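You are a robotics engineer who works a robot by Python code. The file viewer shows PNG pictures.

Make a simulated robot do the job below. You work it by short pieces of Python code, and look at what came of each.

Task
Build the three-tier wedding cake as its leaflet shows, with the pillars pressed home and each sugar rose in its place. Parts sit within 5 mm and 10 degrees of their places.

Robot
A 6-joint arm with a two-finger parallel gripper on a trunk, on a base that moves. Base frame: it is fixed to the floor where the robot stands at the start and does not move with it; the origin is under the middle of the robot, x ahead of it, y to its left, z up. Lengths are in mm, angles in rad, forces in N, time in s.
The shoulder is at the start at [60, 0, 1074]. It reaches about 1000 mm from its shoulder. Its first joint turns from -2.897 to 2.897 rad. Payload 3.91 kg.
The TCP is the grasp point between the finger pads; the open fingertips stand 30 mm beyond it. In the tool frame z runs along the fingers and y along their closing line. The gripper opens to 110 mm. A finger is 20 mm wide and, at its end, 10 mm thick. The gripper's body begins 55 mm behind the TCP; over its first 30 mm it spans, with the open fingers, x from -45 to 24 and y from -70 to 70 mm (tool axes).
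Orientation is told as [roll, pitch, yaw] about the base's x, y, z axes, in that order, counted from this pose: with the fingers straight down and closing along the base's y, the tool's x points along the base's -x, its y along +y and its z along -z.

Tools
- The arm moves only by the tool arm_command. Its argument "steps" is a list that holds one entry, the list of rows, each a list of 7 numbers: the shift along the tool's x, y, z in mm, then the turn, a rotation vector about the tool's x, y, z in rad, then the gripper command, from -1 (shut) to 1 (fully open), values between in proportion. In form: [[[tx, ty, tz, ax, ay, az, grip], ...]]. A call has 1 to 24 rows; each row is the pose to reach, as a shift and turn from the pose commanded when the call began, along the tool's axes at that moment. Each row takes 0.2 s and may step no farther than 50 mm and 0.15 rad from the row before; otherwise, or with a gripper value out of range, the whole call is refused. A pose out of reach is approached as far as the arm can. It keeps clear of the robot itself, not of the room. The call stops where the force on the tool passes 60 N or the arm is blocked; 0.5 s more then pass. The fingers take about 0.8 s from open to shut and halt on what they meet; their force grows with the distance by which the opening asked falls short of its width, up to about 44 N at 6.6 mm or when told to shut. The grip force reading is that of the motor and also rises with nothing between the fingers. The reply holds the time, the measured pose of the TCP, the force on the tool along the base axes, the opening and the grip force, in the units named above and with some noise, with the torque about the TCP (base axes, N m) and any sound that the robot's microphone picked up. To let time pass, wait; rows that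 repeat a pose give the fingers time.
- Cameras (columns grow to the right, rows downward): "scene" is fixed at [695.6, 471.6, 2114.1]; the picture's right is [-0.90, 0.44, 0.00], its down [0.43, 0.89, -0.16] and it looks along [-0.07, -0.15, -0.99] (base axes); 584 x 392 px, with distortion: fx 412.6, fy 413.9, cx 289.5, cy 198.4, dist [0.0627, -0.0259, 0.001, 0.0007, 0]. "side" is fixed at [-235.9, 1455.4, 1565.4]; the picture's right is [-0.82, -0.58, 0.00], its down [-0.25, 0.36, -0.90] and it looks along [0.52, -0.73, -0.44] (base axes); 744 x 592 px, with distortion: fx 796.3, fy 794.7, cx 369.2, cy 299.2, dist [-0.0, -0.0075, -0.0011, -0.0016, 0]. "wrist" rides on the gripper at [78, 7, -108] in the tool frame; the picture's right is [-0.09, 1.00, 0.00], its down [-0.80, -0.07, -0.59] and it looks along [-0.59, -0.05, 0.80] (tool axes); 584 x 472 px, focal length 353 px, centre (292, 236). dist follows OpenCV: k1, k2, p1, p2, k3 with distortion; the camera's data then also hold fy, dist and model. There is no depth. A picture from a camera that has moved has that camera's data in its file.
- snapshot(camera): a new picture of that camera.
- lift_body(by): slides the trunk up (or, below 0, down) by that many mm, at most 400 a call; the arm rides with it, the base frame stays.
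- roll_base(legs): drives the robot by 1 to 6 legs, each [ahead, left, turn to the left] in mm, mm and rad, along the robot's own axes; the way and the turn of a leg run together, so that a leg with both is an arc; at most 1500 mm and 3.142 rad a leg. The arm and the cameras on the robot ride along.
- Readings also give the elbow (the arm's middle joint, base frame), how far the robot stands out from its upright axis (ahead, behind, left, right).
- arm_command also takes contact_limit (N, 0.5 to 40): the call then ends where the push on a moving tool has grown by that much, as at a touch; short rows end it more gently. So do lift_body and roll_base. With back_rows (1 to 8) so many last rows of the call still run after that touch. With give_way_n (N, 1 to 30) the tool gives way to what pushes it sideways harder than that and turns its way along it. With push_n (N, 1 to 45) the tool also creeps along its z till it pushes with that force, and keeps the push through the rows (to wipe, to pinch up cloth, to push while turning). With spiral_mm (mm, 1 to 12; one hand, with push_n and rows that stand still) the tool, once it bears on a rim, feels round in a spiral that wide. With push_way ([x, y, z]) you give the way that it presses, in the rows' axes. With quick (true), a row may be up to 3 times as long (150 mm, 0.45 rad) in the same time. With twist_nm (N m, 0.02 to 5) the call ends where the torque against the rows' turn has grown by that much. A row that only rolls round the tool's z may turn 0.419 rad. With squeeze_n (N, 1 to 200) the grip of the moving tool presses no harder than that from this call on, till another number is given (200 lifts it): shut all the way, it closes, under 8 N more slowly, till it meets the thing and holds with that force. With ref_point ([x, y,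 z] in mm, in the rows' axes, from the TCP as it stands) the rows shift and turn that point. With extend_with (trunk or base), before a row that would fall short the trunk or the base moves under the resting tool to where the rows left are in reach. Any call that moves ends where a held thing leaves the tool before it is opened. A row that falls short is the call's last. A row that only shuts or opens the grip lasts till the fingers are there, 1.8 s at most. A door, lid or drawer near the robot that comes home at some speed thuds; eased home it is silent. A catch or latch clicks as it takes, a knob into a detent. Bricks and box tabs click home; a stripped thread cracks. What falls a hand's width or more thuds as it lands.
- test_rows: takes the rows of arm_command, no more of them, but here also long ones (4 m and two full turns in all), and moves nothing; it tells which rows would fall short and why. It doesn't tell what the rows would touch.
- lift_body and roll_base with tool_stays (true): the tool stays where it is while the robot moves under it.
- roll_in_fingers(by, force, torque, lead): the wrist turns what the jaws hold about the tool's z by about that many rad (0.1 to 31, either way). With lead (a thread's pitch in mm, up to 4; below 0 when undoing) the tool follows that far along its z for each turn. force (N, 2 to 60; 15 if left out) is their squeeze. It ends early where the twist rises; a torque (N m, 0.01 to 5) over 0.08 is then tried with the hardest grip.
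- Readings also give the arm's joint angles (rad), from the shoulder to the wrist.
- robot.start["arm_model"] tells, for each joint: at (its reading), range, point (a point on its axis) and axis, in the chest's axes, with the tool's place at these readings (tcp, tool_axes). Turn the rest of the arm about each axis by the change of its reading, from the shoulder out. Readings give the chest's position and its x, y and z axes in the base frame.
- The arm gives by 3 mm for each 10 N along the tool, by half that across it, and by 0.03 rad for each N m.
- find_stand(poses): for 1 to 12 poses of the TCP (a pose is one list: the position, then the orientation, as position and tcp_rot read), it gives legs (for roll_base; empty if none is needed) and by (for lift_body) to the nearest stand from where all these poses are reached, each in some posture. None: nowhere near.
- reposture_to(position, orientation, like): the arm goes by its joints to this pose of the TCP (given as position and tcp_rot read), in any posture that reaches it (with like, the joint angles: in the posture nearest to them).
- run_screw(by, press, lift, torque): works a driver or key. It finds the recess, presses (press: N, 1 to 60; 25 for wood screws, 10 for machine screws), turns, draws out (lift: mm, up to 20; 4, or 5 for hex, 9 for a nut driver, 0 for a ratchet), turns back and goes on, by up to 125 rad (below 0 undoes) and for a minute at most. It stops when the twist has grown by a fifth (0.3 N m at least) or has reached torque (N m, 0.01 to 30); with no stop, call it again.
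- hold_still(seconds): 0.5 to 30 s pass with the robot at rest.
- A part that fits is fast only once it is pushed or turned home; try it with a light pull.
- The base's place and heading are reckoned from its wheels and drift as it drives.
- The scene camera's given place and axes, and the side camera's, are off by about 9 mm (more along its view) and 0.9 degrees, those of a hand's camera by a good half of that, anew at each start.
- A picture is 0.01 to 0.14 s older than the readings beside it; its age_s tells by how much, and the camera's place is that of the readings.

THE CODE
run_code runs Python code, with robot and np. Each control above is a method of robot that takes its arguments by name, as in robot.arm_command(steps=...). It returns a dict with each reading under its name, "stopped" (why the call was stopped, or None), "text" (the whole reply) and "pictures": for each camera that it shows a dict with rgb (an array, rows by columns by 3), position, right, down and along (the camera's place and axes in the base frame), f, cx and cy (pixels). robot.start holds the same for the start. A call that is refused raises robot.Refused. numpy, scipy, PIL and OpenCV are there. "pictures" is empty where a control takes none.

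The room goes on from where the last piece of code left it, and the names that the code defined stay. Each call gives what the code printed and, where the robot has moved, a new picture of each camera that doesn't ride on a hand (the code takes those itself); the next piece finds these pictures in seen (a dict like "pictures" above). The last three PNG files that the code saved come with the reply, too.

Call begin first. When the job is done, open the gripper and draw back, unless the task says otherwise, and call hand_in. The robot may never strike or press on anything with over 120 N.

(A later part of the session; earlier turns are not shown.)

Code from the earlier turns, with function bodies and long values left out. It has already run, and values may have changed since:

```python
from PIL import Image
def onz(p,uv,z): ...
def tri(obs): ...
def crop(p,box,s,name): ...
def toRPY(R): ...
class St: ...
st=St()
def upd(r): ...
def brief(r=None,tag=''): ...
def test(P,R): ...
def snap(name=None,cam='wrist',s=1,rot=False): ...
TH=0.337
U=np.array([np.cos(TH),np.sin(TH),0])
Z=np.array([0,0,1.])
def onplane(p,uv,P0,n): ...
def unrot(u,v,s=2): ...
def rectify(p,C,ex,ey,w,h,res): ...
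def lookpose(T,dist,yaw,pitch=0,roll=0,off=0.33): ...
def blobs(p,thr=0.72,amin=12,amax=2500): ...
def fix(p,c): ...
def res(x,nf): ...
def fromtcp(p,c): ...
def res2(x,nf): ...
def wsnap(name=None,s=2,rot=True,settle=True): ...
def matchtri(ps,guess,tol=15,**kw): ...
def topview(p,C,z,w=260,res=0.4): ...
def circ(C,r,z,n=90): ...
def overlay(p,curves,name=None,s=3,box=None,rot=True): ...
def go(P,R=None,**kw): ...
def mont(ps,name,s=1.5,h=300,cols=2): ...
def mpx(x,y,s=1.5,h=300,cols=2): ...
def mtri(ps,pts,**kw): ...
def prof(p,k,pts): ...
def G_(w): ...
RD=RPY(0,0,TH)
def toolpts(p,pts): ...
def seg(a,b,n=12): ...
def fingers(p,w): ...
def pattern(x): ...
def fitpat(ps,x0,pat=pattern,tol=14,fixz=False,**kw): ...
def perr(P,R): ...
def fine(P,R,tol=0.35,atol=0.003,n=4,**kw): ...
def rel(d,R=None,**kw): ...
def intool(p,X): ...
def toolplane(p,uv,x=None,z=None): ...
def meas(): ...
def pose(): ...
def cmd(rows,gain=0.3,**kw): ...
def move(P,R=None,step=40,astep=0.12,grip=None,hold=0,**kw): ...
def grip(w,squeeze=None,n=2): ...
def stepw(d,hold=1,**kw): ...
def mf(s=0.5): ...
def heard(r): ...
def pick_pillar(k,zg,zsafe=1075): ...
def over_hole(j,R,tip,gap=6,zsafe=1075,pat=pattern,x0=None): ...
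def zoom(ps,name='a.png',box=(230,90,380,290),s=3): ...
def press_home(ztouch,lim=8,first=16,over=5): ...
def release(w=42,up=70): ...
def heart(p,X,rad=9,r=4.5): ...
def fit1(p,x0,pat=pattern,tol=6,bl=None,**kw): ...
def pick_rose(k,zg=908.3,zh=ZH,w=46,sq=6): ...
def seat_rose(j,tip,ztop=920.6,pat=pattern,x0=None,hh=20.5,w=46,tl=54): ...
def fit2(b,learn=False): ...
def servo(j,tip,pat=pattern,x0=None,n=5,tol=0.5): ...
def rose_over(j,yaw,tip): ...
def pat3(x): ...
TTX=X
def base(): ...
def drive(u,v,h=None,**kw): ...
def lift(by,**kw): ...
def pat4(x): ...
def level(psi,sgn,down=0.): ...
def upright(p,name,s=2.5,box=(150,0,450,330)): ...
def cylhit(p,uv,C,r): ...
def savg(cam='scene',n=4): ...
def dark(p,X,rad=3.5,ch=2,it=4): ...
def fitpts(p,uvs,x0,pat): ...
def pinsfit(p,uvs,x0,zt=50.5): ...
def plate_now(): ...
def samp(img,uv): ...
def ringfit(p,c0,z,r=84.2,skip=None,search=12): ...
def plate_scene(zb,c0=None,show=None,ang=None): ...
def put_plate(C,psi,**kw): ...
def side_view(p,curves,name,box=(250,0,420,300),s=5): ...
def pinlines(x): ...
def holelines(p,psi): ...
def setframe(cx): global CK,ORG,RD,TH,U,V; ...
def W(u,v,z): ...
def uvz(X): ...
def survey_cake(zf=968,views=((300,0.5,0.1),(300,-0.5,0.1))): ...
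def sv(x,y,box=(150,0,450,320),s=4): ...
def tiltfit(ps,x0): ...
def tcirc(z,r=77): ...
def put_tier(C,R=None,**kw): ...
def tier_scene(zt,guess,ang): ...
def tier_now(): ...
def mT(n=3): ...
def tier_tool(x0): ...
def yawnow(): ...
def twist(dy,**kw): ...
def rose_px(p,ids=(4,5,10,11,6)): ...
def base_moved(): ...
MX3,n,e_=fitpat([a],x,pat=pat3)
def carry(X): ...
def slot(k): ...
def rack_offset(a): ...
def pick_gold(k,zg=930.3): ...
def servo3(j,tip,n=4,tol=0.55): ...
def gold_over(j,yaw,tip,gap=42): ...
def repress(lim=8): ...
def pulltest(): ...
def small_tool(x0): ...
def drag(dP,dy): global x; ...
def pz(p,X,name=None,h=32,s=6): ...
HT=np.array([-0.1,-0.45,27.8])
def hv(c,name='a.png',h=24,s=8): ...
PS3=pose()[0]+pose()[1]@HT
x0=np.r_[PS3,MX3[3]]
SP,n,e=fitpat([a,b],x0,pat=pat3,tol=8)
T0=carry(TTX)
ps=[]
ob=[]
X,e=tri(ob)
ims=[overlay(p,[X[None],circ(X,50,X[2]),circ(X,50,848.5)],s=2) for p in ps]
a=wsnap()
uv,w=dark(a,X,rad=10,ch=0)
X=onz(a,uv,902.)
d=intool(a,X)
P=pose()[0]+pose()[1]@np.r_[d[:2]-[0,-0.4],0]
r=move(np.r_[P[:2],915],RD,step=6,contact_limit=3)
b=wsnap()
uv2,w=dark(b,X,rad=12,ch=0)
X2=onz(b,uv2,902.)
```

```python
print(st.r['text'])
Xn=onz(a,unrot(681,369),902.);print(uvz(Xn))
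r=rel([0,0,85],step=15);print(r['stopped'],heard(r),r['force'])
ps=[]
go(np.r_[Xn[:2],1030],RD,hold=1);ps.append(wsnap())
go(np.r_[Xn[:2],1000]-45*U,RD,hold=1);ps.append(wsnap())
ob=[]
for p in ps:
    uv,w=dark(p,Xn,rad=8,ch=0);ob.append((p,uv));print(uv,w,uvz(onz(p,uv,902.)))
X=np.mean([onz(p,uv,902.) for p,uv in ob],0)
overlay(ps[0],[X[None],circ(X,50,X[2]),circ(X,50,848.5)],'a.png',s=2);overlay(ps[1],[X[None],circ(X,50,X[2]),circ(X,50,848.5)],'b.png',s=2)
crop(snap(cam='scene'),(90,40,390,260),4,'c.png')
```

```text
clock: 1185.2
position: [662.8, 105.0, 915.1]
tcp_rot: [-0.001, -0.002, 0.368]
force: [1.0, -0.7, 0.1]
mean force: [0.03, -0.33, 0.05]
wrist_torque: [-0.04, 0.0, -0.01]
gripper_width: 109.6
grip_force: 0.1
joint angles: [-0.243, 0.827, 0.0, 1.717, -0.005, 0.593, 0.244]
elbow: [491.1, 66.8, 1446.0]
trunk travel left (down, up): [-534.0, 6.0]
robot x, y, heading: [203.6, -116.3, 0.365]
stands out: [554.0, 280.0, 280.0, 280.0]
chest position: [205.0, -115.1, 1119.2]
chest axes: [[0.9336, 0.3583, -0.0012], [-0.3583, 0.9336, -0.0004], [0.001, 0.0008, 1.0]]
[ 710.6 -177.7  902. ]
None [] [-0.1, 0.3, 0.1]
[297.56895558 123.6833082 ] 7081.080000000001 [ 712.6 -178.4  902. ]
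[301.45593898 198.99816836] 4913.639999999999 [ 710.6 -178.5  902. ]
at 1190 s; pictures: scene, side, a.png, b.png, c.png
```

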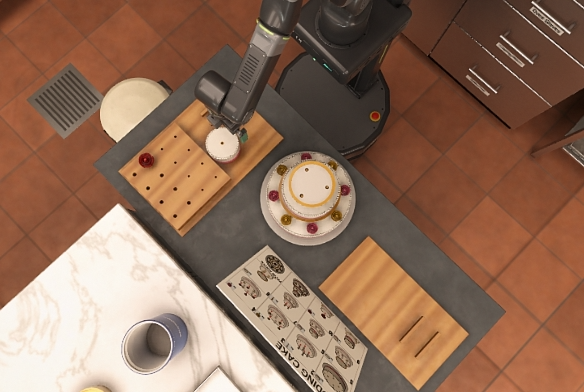

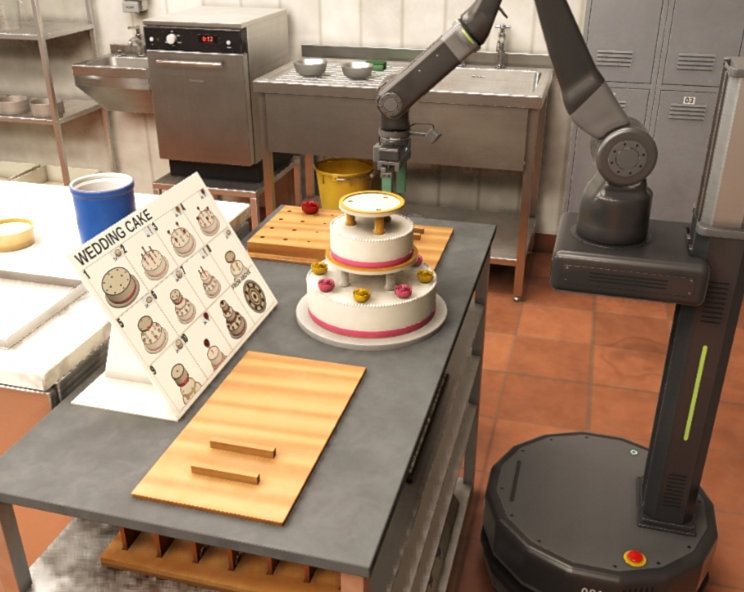

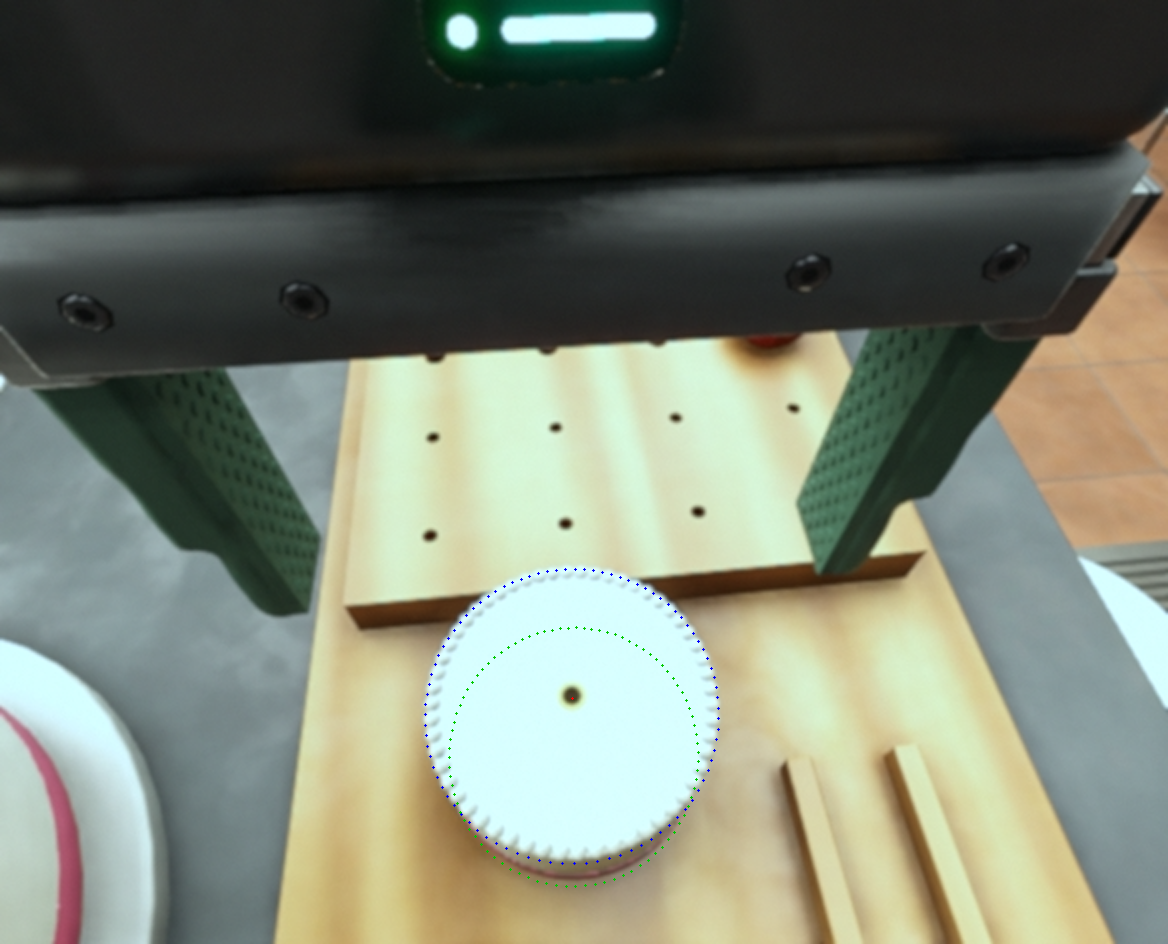

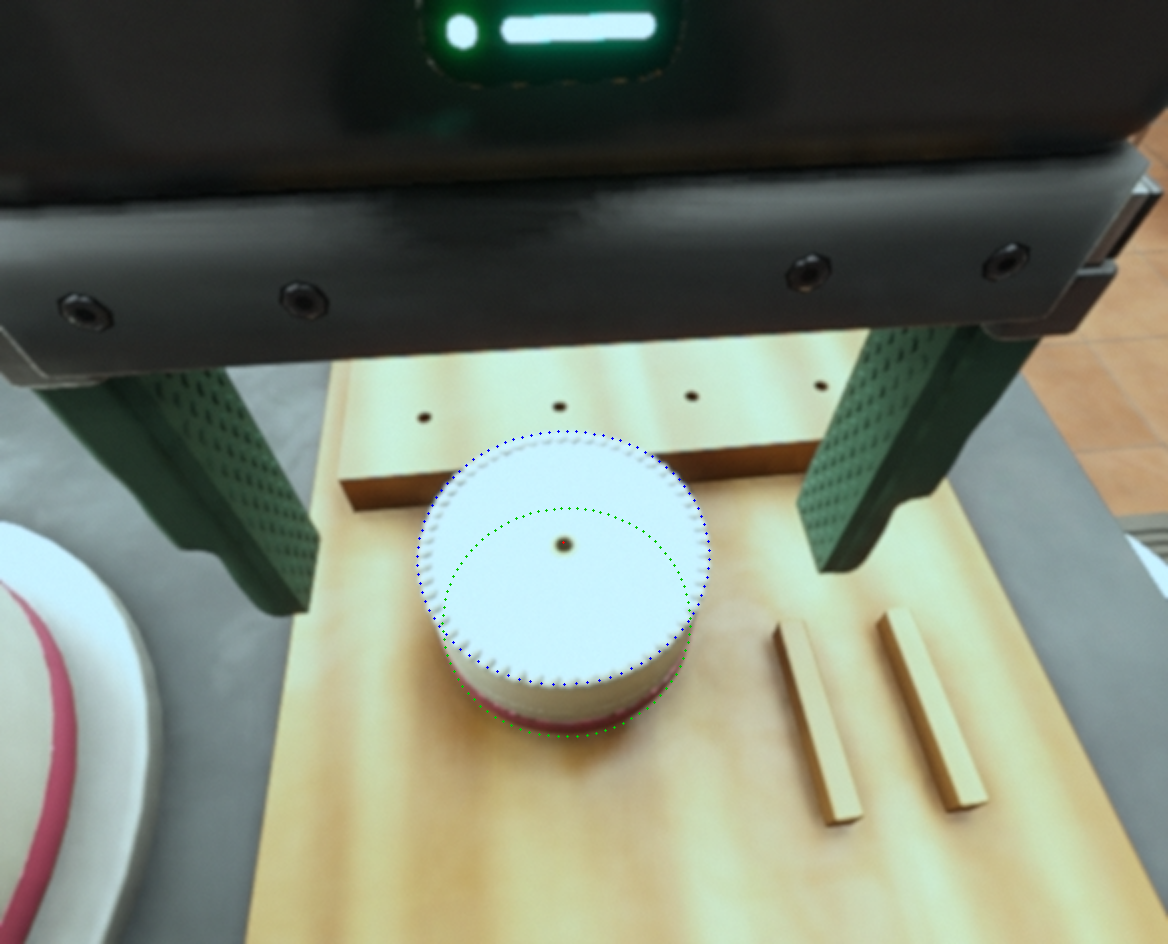

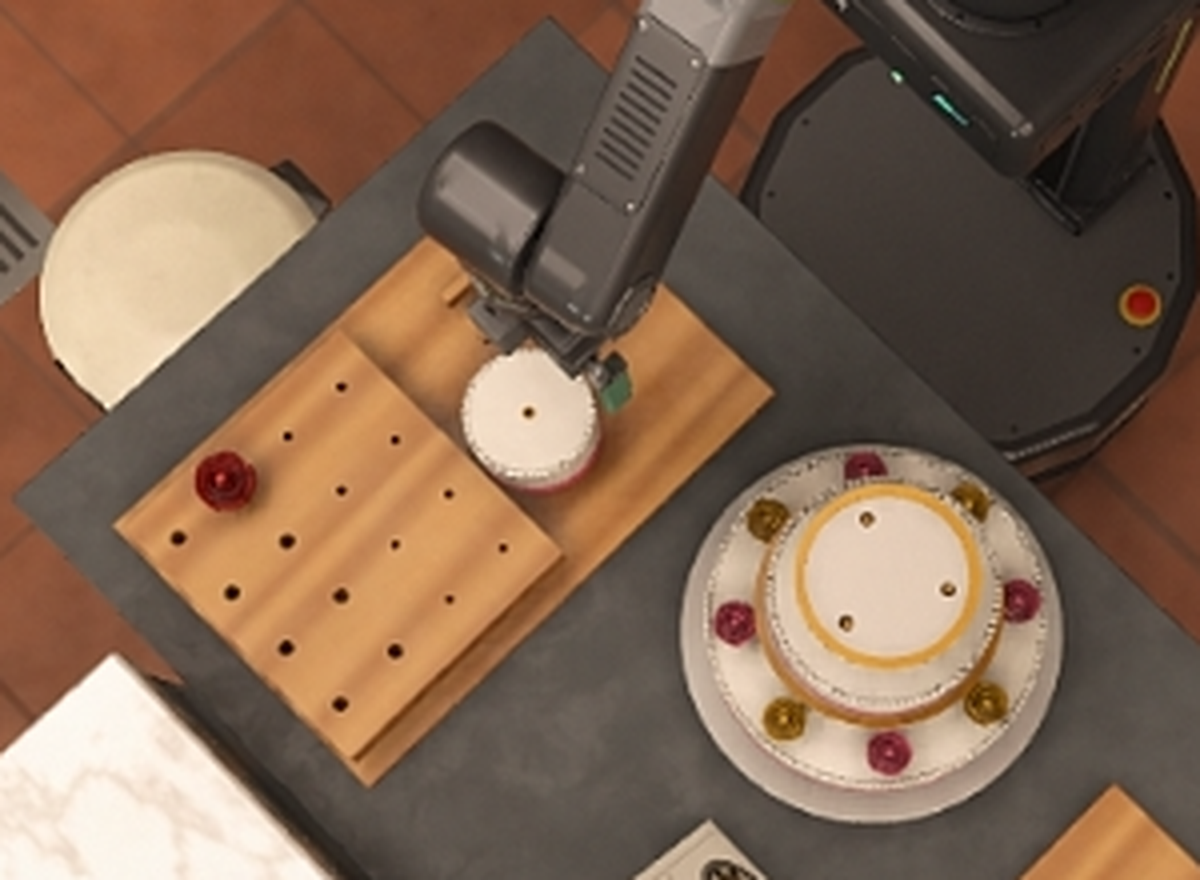

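```python
def tthole(p,X,z=902.):
    c=[(np.linalg.norm(onz(p,q[:2],z)-X),q) for q in blobs(p,thr=0.6)]
    d,q=min(c,key=lambda t:t[0]) if c else (99,None)
    assert d<6,('hole not where expected',d)
    uv,w=dark(p,onz(p,q[:2],z),rad=np.sqrt(q[2]/np.pi)*1.6+2,ch=0);return onz(p,uv,z),uv
ob=[]
r=go(np.r_[X[:2],1000],RD)
for z in (965,938):
    r=move(np.r_[X[:2],z],RD,step=12,contact_limit=4);assert not r['stopped'],r['text']
    a=wsnap();X,uv=tthole(a,X);ob.append((a,uv));print(z,uvz(X),intool(a,X))
overlay(a,[X[None],circ(X,50,X[2]),circ(X,50,848.5)],'a.png',s=2)
```

```text
965 [ 712.  -177.9  902. ] [-0.19168009  0.38778806 63.23943477]
938 [ 711.3 -177.5  902. ] [ 1.12658247  0.56897098 36.08952712]
at 1195 s; pictures: scene, side, a.png
```

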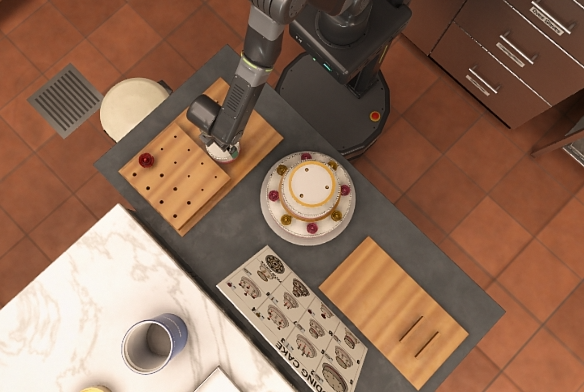

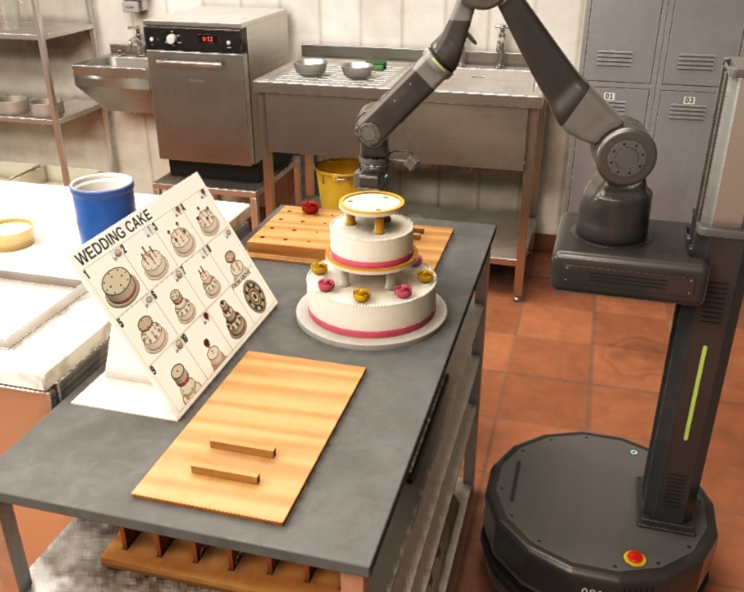

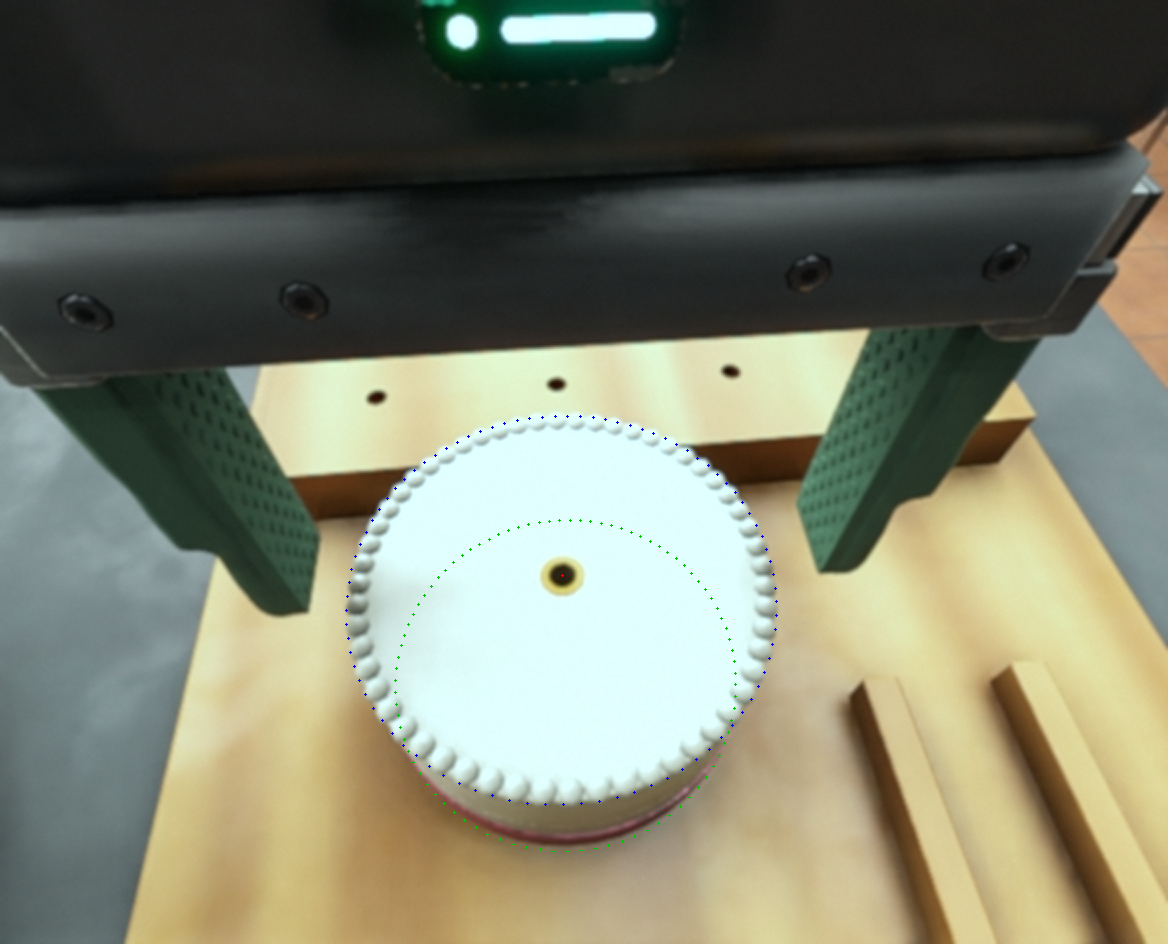

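```python
d=intool(a,X);P=pose()[0]+pose()[1]@np.r_[0.3,d[1]+0.4,0]
for z in (914,891):
    r=move(np.r_[P[:2],z],RD,step=6,contact_limit=3);assert not r['stopped'],r['text']
    a=wsnap();X,uv=tthole(a,X);ob.append((a,uv));print(z,uvz(X),intool(a,X),r['force'])
for zt in (898,899,900,901,902,903): print(zt,[uvz(onz(p,uv,zt))[0] for p,uv in ob])
overlay(a,[X[None],circ(X,50,X[2]),circ(X,50,848.5)],'a.png',s=2)
```

```text
914 [ 711.7 -176.9  902. ] [ 0.32996084  0.27879434 11.39968709] [-0.2, 0.3, -0.8]
Traceback (most recent call last):
  File "code116", line 4, in <module>
    a=wsnap();X,uv=tthole(a,X);ob.append((a,uv));print(z,uvz(X),intool(a,X),r['force'])
                   ~~~~~~^^^^^
  File "code115", line 4, in tthole
    assert d<6,('hole not where expected',d)
           ^^^
AssertionError: ('hole not where expected', 99)
at 1199 s; pictures: scene, side
```

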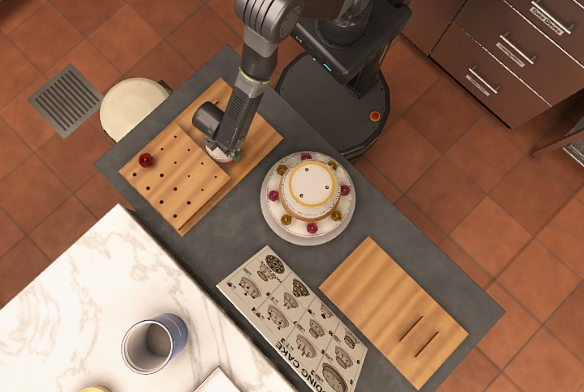

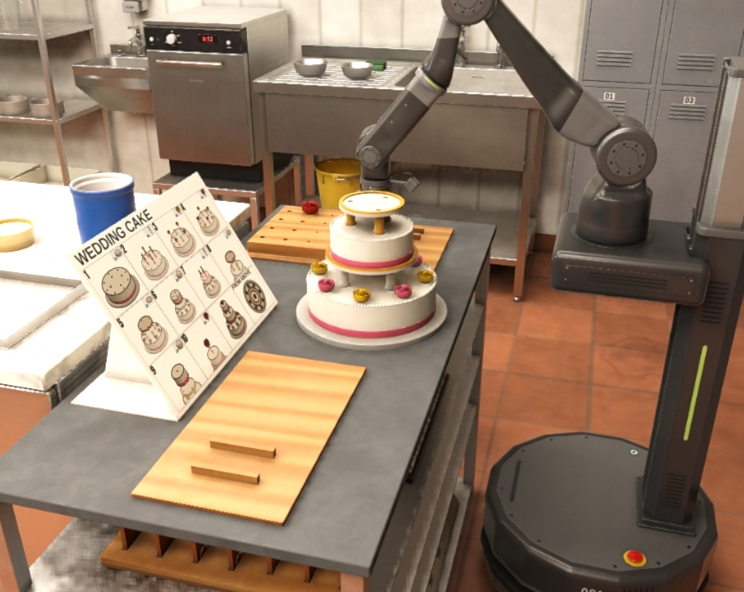

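```python
uv,w=dark(a,X,rad=14,ch=0);print(uv,w,uvz(onz(a,uv,902.)),intool(a,onz(a,uv,902.)))
ob.append((a,uv))
for zt in (898,899,900,901,902,903): print(zt,[uvz(onz(p,uv,zt))[0] for p,uv in ob],[intool(p,onz(p,uv,zt))[0].round(1) for p,uv in ob])
overlay(a,[X[None],circ(X,50,X[2]),circ(X,50,848.5)],'a.png',s=2);print(uvz(pose()[0]))
```

```text
[302.24731018 249.51762844] 28725.72009592304 [ 712.4 -177.9  902. ] [ -0.34808144  -0.62602018 -11.299868  ]
898 [np.float64(713.8), np.float64(713.5), np.float64(714.3), np.float64(715.6)] [np.float64(-2.1), np.float64(-1.0), np.float64(-2.3), np.float64(-3.6)]
899 [np.float64(713.4), np.float64(712.9), np.float64(713.7), np.float64(714.8)] [np.float64(-1.6), np.float64(-0.5), np.float64(-1.6), np.float64(-2.8)]
900 [np.float64(712.9), np.float64(712.4), np.float64(713.0), np.float64(714.0)] [np.float64(-1.1), np.float64(0.0), np.float64(-1.0), np.float64(-2.0)]
901 [np.float64(712.4), np.float64(711.8), np.float64(712.4), np.float64(713.2)] [np.float64(-0.7), np.float64(0.6), np.float64(-0.3), np.float64(-1.2)]
902 [np.float64(712.0), np.float64(711.3), np.float64(711.7), np.float64(712.4)] [np.float64(-0.2), np.float64(1.1), np.float64(0.3), np.float64(-0.3)]
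903 [np.float64(711.5), np.float64(710.7), np.float64(711.0), np.float64(711.6)] [np.float64(0.3), np.float64(1.7), np.float64(1.0), np.float64(0.5)]
[ 712.1 -177.3  890.7]
at 1199 s; pictures: a.png
```

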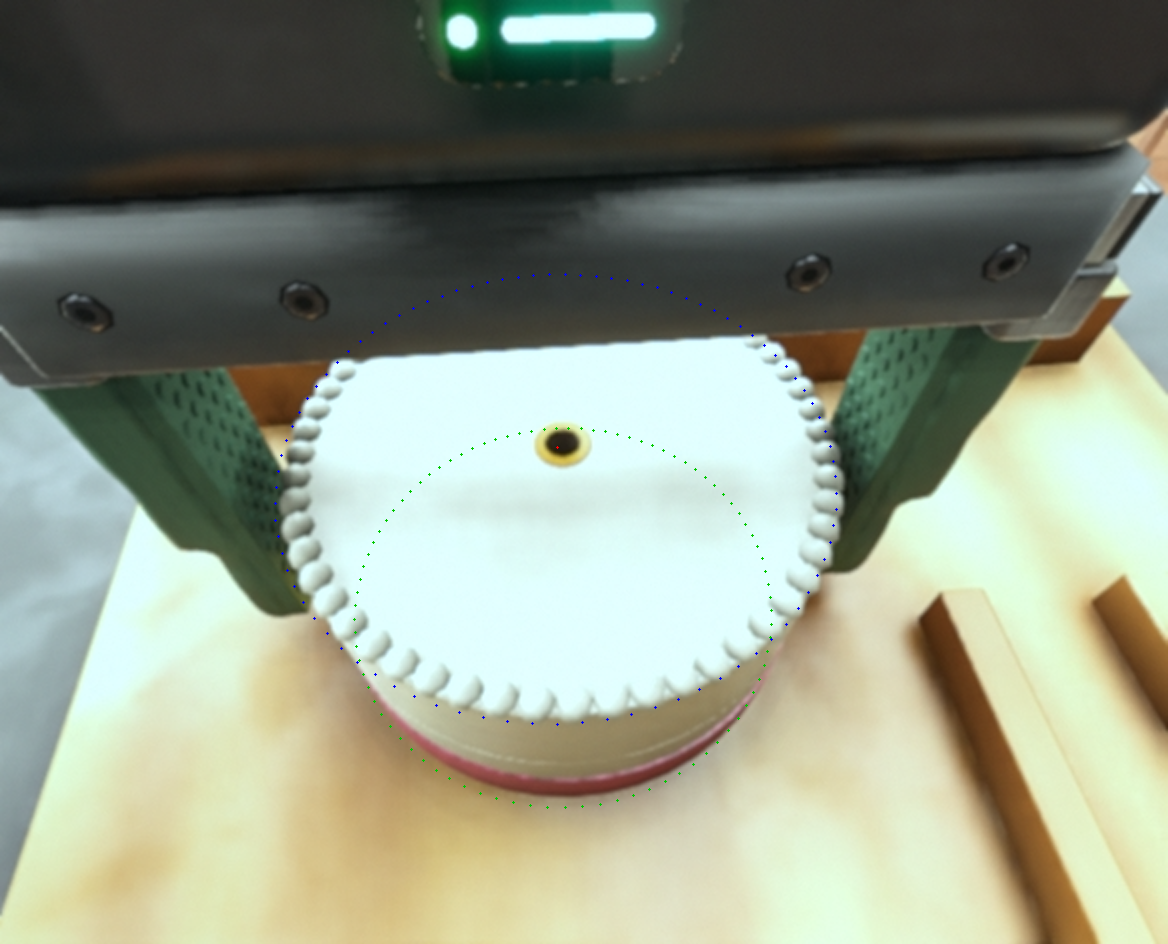

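```python
f0=mf(1);r=grip(0,squeeze=14,n=3);brief(r);print(f0,mf())
a0=wsnap();uv0,w=dark(a0,X,rad=14,ch=0);ZG=pose()[0][2];print(uv0,ZG)
r=rel([0,0,8],step=2,contact_limit=10);brief(r);print(mT(3))
a1=wsnap();HTT=toolplane(a1,uv0,z=ZG-902);uv1,w=dark(a1,toolpts(a1,[HTT])[0],rad=14,ch=0);print(uv1,HTT,toolplane(a1,uv1,z=ZG-902))
overlay(a1,[toolpts(a1,[HTT])],'a.png',s=2)
```

```text
t 1201.4 pos [737.1, 97.6, 890.3] rot [0.002, -0.001, 0.369] F [1.2, 0.7, 2.3] T [0.01, -0.09, 0.01] w 99.6 gf 13.8 stop None
     ['mean force: [0.54, 0.04, 0.74]', "joints allow a turn about the tool's z of: [2.793, -3.142]"]
[-0.17  0.07  0.28] [ 1.71 -0.3   2.18]
[303.53622124 247.99115491] 890.7
 t 1203.8 pos [737.0, 97.9, 897.1] rot [0.002, -0.001, 0.369] F [-0.2, 0.1, -2.4] T [-0.02, 0.01, 0.0] w 99.6 gf 13.3 stop None
     ["joints allow a turn about the tool's z of: [2.793, -3.142]"]
(array([0.1, 0. , 2.5]), array([-0.  ,  0.01, -0.01]))
[303.58868744 247.9062277 ] [  0.33624129  -0.11478403 -11.3       ] [  0.37468813  -0.09347173 -11.3       ]
at 1206 s; pictures: scene, side, a.png
```

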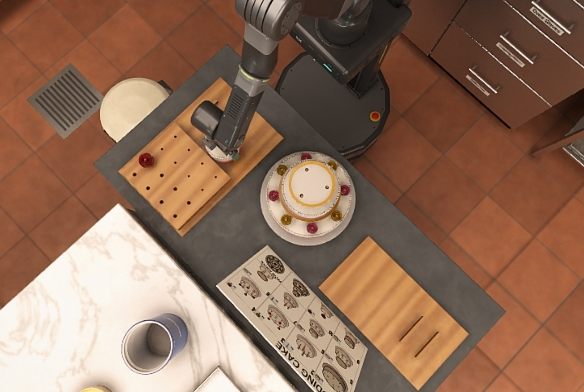

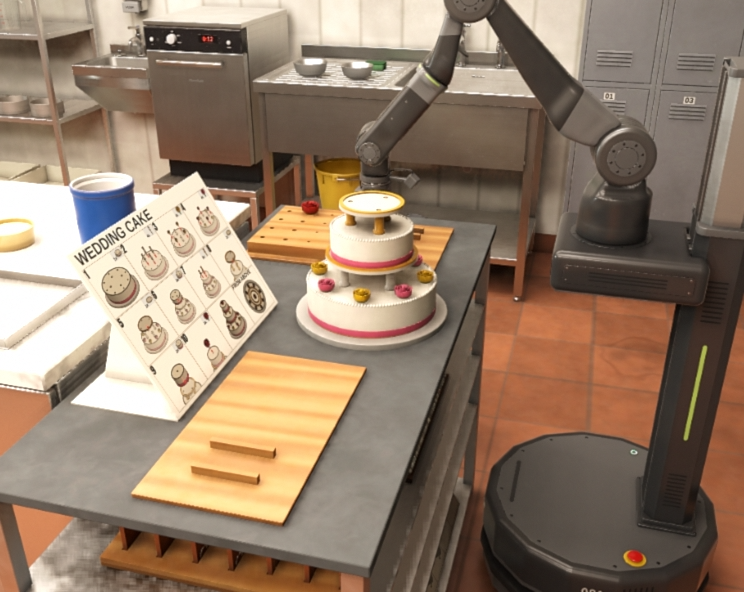

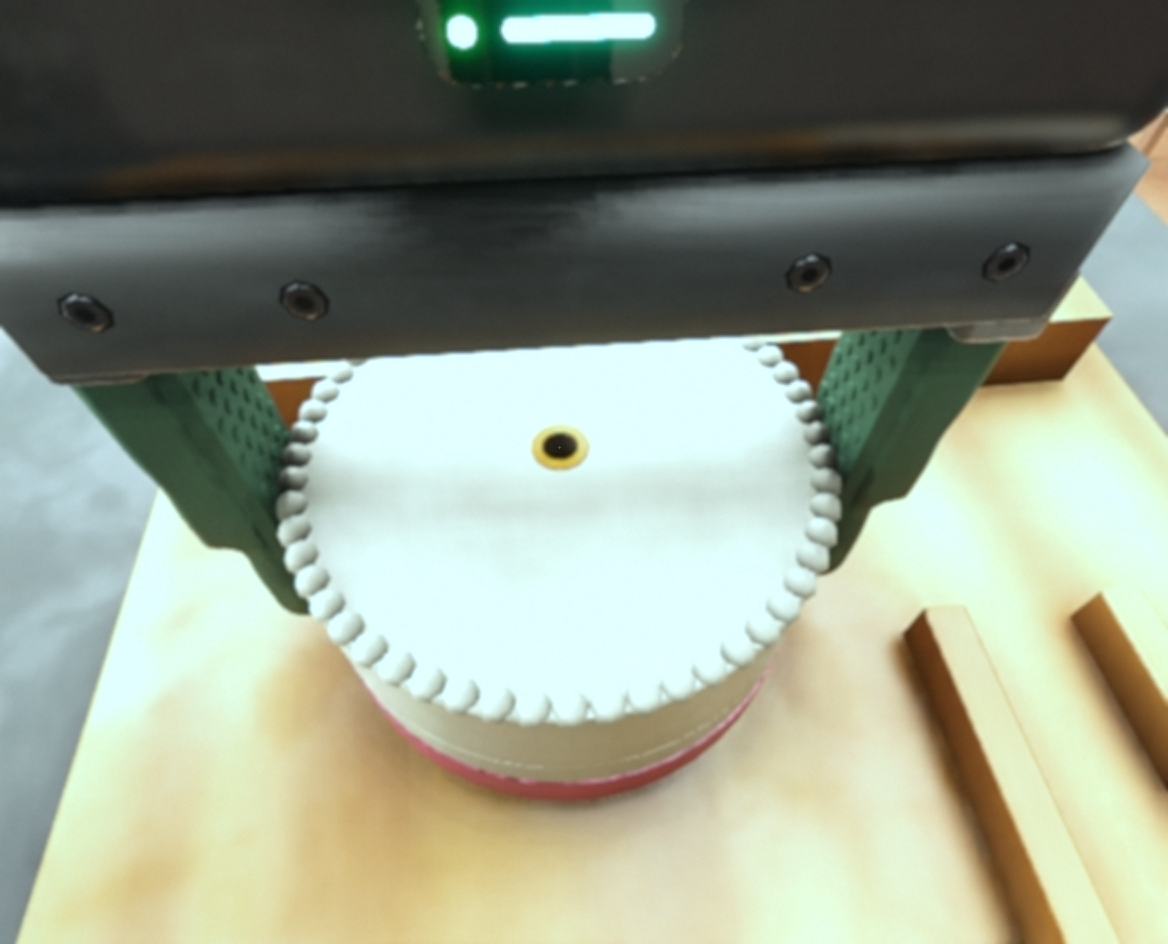

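```python
r=rel([-10*U[0],-10*U[1],60],step=15);print(r['stopped'])
r=go(W(670,-150,1160),RD,step=25);print(r['stopped'])
C=(PS3+SP[:3])/2;print(uvz(C))
P=np.r_[C[:2],0]-RD@np.r_[HTT[:2],0]
r=go(P+Z*1160,RD,step=25,hold=1);print(r['stopped'])
b=wsnap();print(dark(b,toolpts(b,[HTT])[0],rad=14,ch=0))
overlay(b,[circ(C,60,1074.6),circ(C,52.5,1074.6)],'b.png',s=2)
r=move(P+Z*1123,RD,step=8,contact_limit=3);brief(r)
a=wsnap();overlay(a,[circ(C,60,1074.6),circ(C,52.5,1074.6),circ(pose()[0],50,pose()[0][2]-41)],'a.png',s=2)
crop(snap(cam='side'),(310,130,430,250),8,'c.png')
```

```text
None
None
[ 635.6  118.5 1071.2]
None
(array([303.55272149, 247.63293537]), np.float64(31291.896588246746))
 t 1215.2 pos [559.3, 345.8, 1124.6] rot [0.0, -0.001, 0.369] F [-0.4, 0.7, -2.7] T [-0.02, -0.03, -0.02] w 99.6 gf 13.7 stop None
     ["joints allow a turn about the tool's z of: [2.269, -3.665]"]
at 1216 s; pictures: scene, side, b.png, a.png, c.png
```

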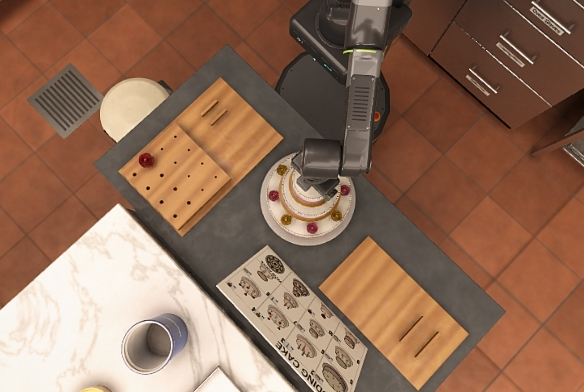

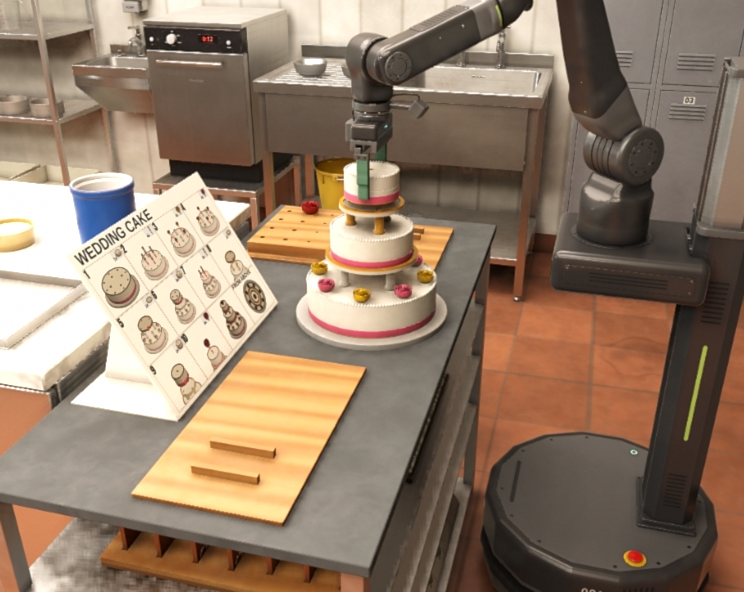

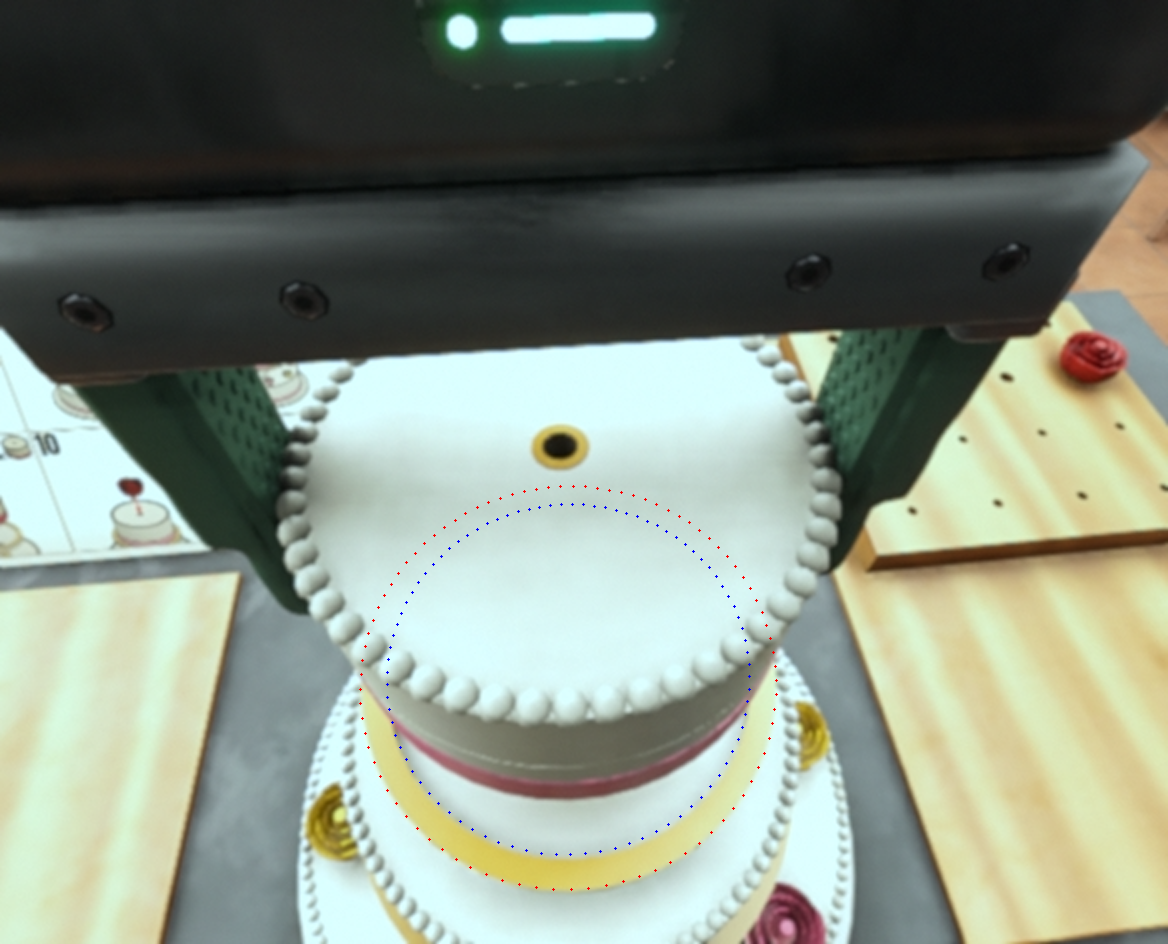

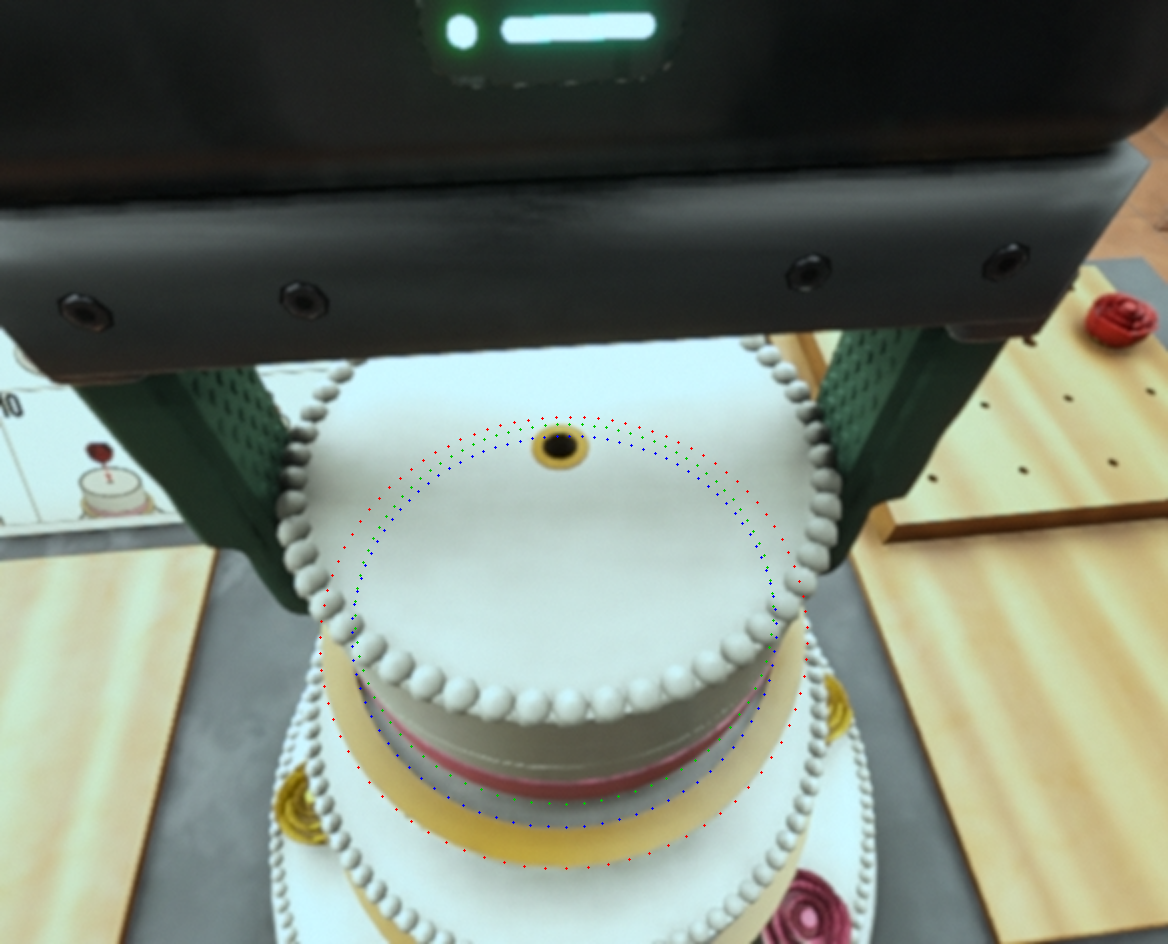

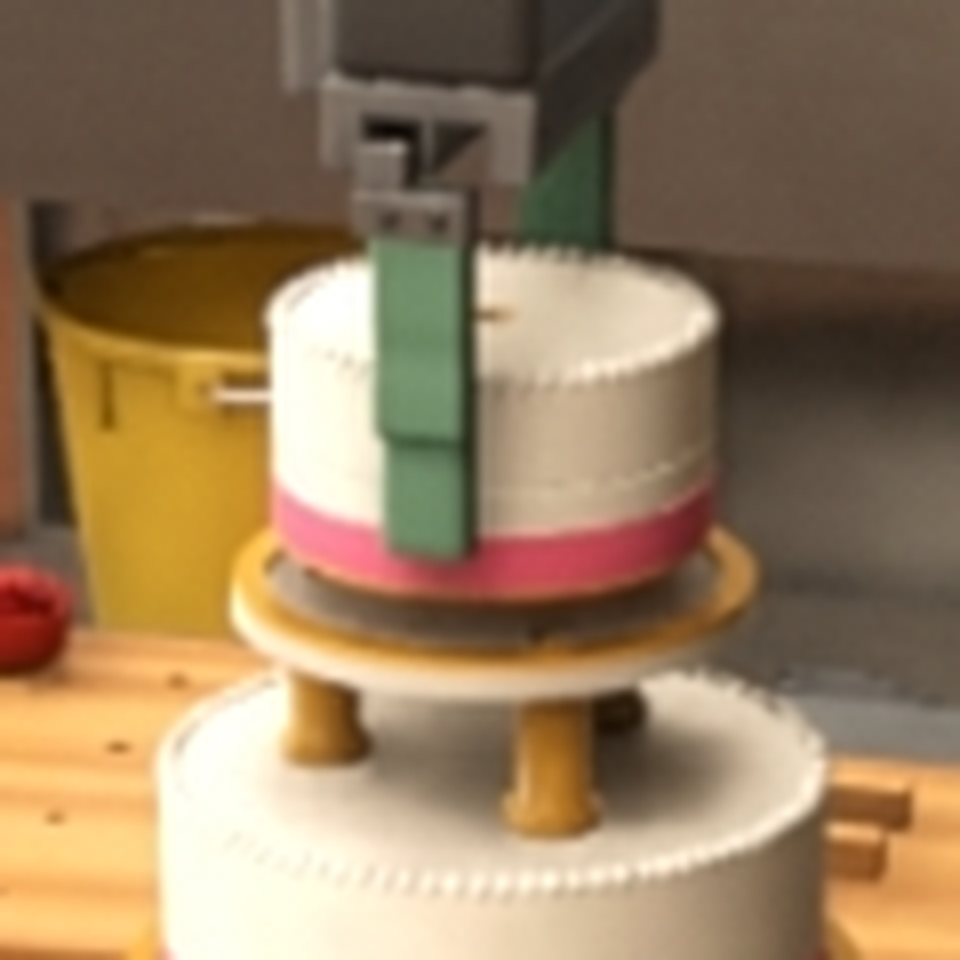

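```python
r=rel([0,0,-6],step=2,contact_limit=2);brief(r)
if not r['stopped']:
    r=rel([0,0,-9],step=0.7,contact_limit=3);brief(r)
print(mf(),pose()[0])
a=wsnap();overlay(a,[circ(C,60,1074.6),circ(C,52.5,1074.6)],'a.png',s=2)
crop(snap(cam='side'),(310,130,430,250),8,'c.png')
```

```text
t 1216.9 pos [557.8, 345.0, 1119.6] rot [0.0, -0.001, 0.369] F [0.7, 0.3, -1.8] T [0.0, 0.02, 0.03] w 99.6 gf 13.9 stop None
     ["joints allow a turn about the tool's z of: [2.269, -3.665]"]
 t 1219.9 pos [558.5, 346.6, 1110.1] rot [0.0, 0.0, 0.369] F [-0.2, -0.2, -2.1] T [0.01, 0.01, 0.01] w 99.6 gf 13.4 stop stopped in row 13: the force on the tool changed by as much as was asked; the commanded pose now lies on the row's line, as far along as the tool got
     ["joints allow a turn about the tool's z of: [2.269, -3.665]", "stopped in row 13: the force on the tool changed by as much as was asked; the commanded pose now lies on the row's line, as far along as the tool got"]
[ 0.35 -0.02 -2.99] [ 558.5  346.6 1110.1]
at 1221 s; pictures: scene, side, a.png, c.png
```

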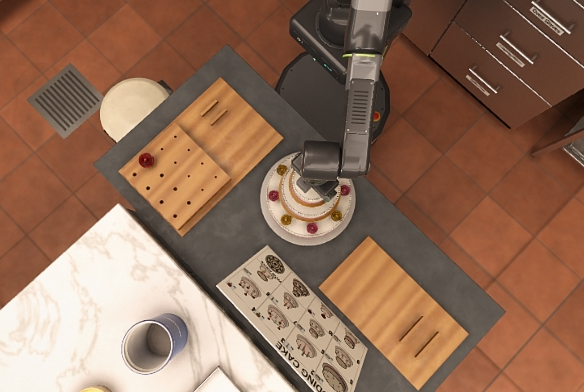

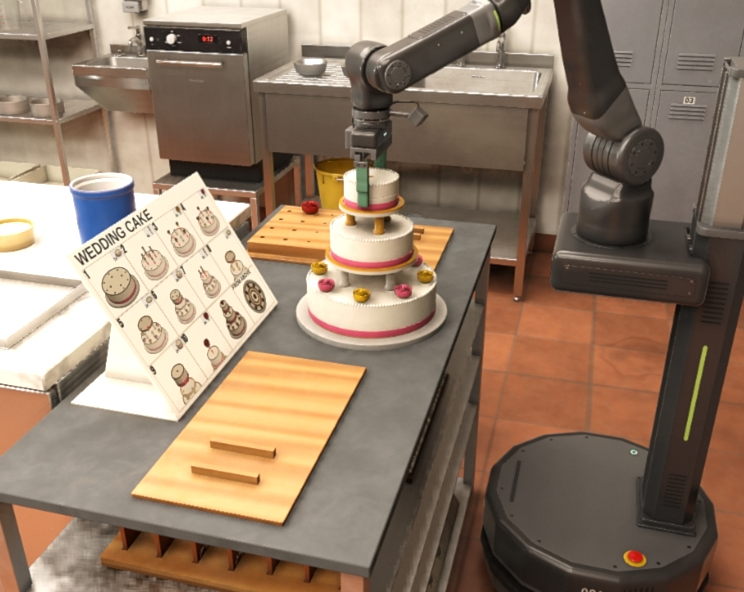

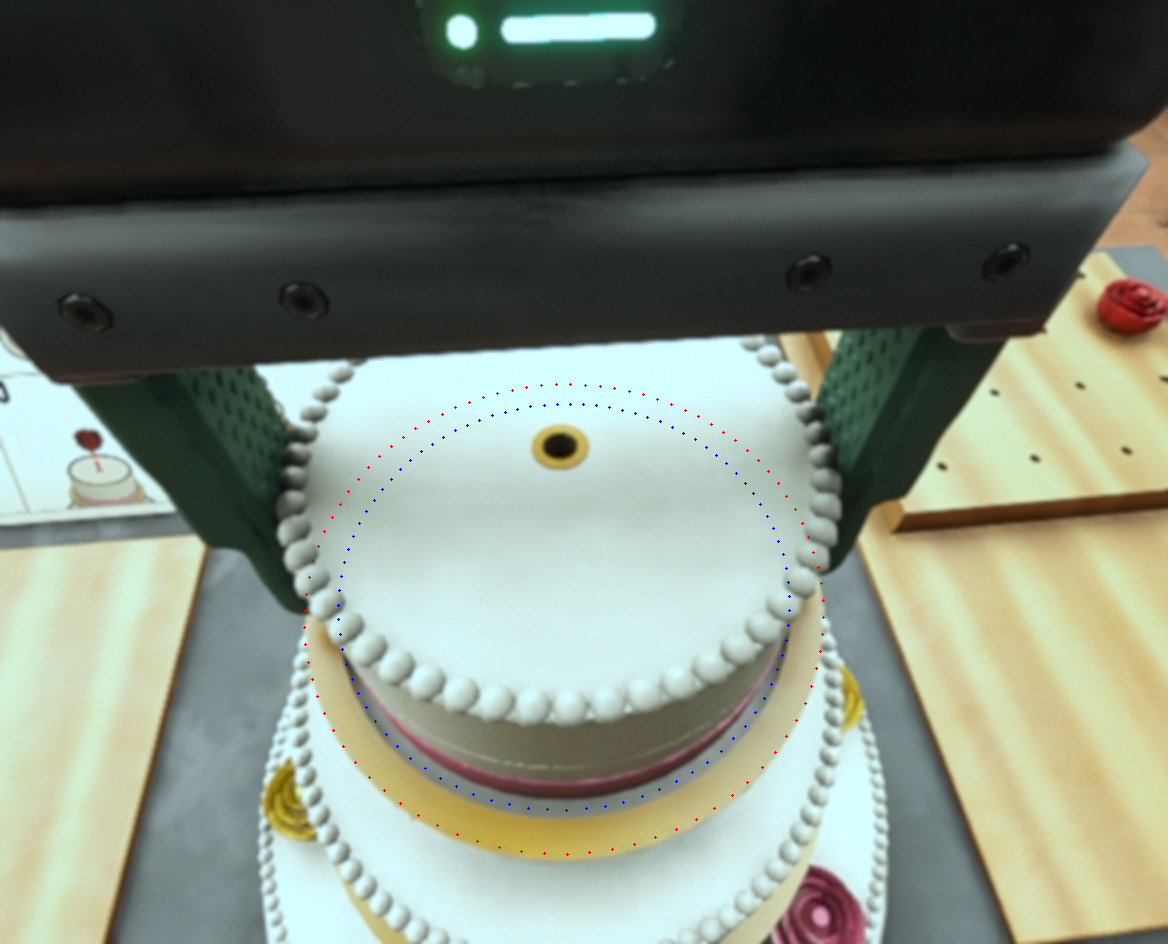

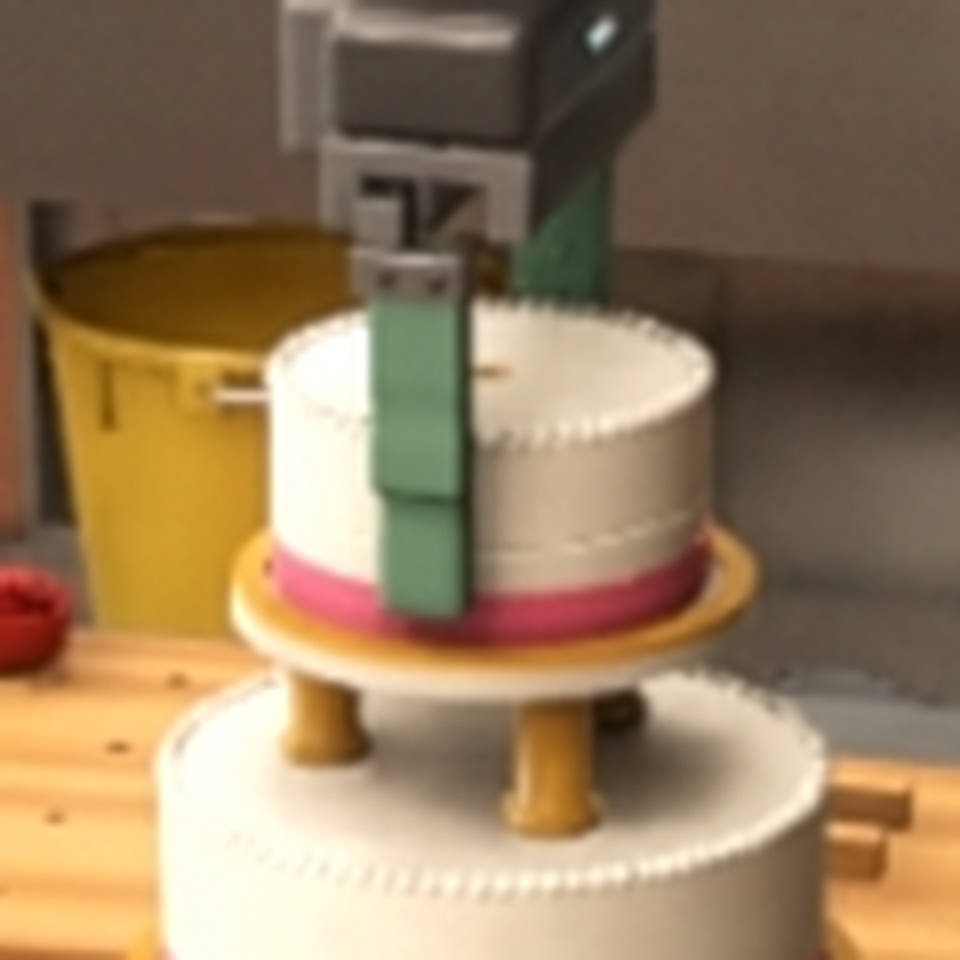

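```python
r=rel(-0.8*U+0.2*Z,hold=2);print(r.get('mean force'))
for k in range(6):
    r=rel([0,0,-0.5],hold=3);f=np.array(r.get('mean force',r['force']));print(k,f,r['position'])
    if f[2]>-0.3: break
assert f[2]>-0.8
PT=pose()[0]+pose()[1]@HTT;print(uvz(PT))
r=grip(110,n=3);print(r['gripper_width'],heard(r),r['force'])
r=rel([0,0,50],step=6,contact_limit=3);brief(r)
a=wsnap();XT,uv=tthole(a,PT,z=PT[2]);print(uvz(XT))
overlay(a,[XT[None],circ(XT,60,1074.6),circ(XT,52.5,1074.6)],'a.png',s=2)
crop(snap(cam='side'),(310,130,430,250),8,'c.png')
```

```text
[-0.03, -0.05, -2.78]
0 [-0.17  0.15 -2.41] [558.6, 346.4, 1110.2]
1 [ 0.52  0.37 -0.87] [559.1, 346.3, 1109.4]
2 [ 0.68  0.72 -0.32] [559.0, 346.3, 1109.4]
3 [1.03 0.88 2.54] [559.0, 346.2, 1109.4]
[ 635.   118.1 1120.1]
109.8 [] [-0.2, 0.1, -0.2]
 t 1229.1 pos [557.4, 346.1, 1158.6] rot [0.0, 0.0, 0.369] F [0.4, 0.6, 0.3] T [-0.01, -0.01, 0.0] w 109.8 gf 0.1 stop None
     ["joints allow a turn about the tool's z of: [2.269, -3.665]"]
[ 636.5  118.2 1120.1]
at 1230 s; pictures: scene, side, a.png, c.png
```

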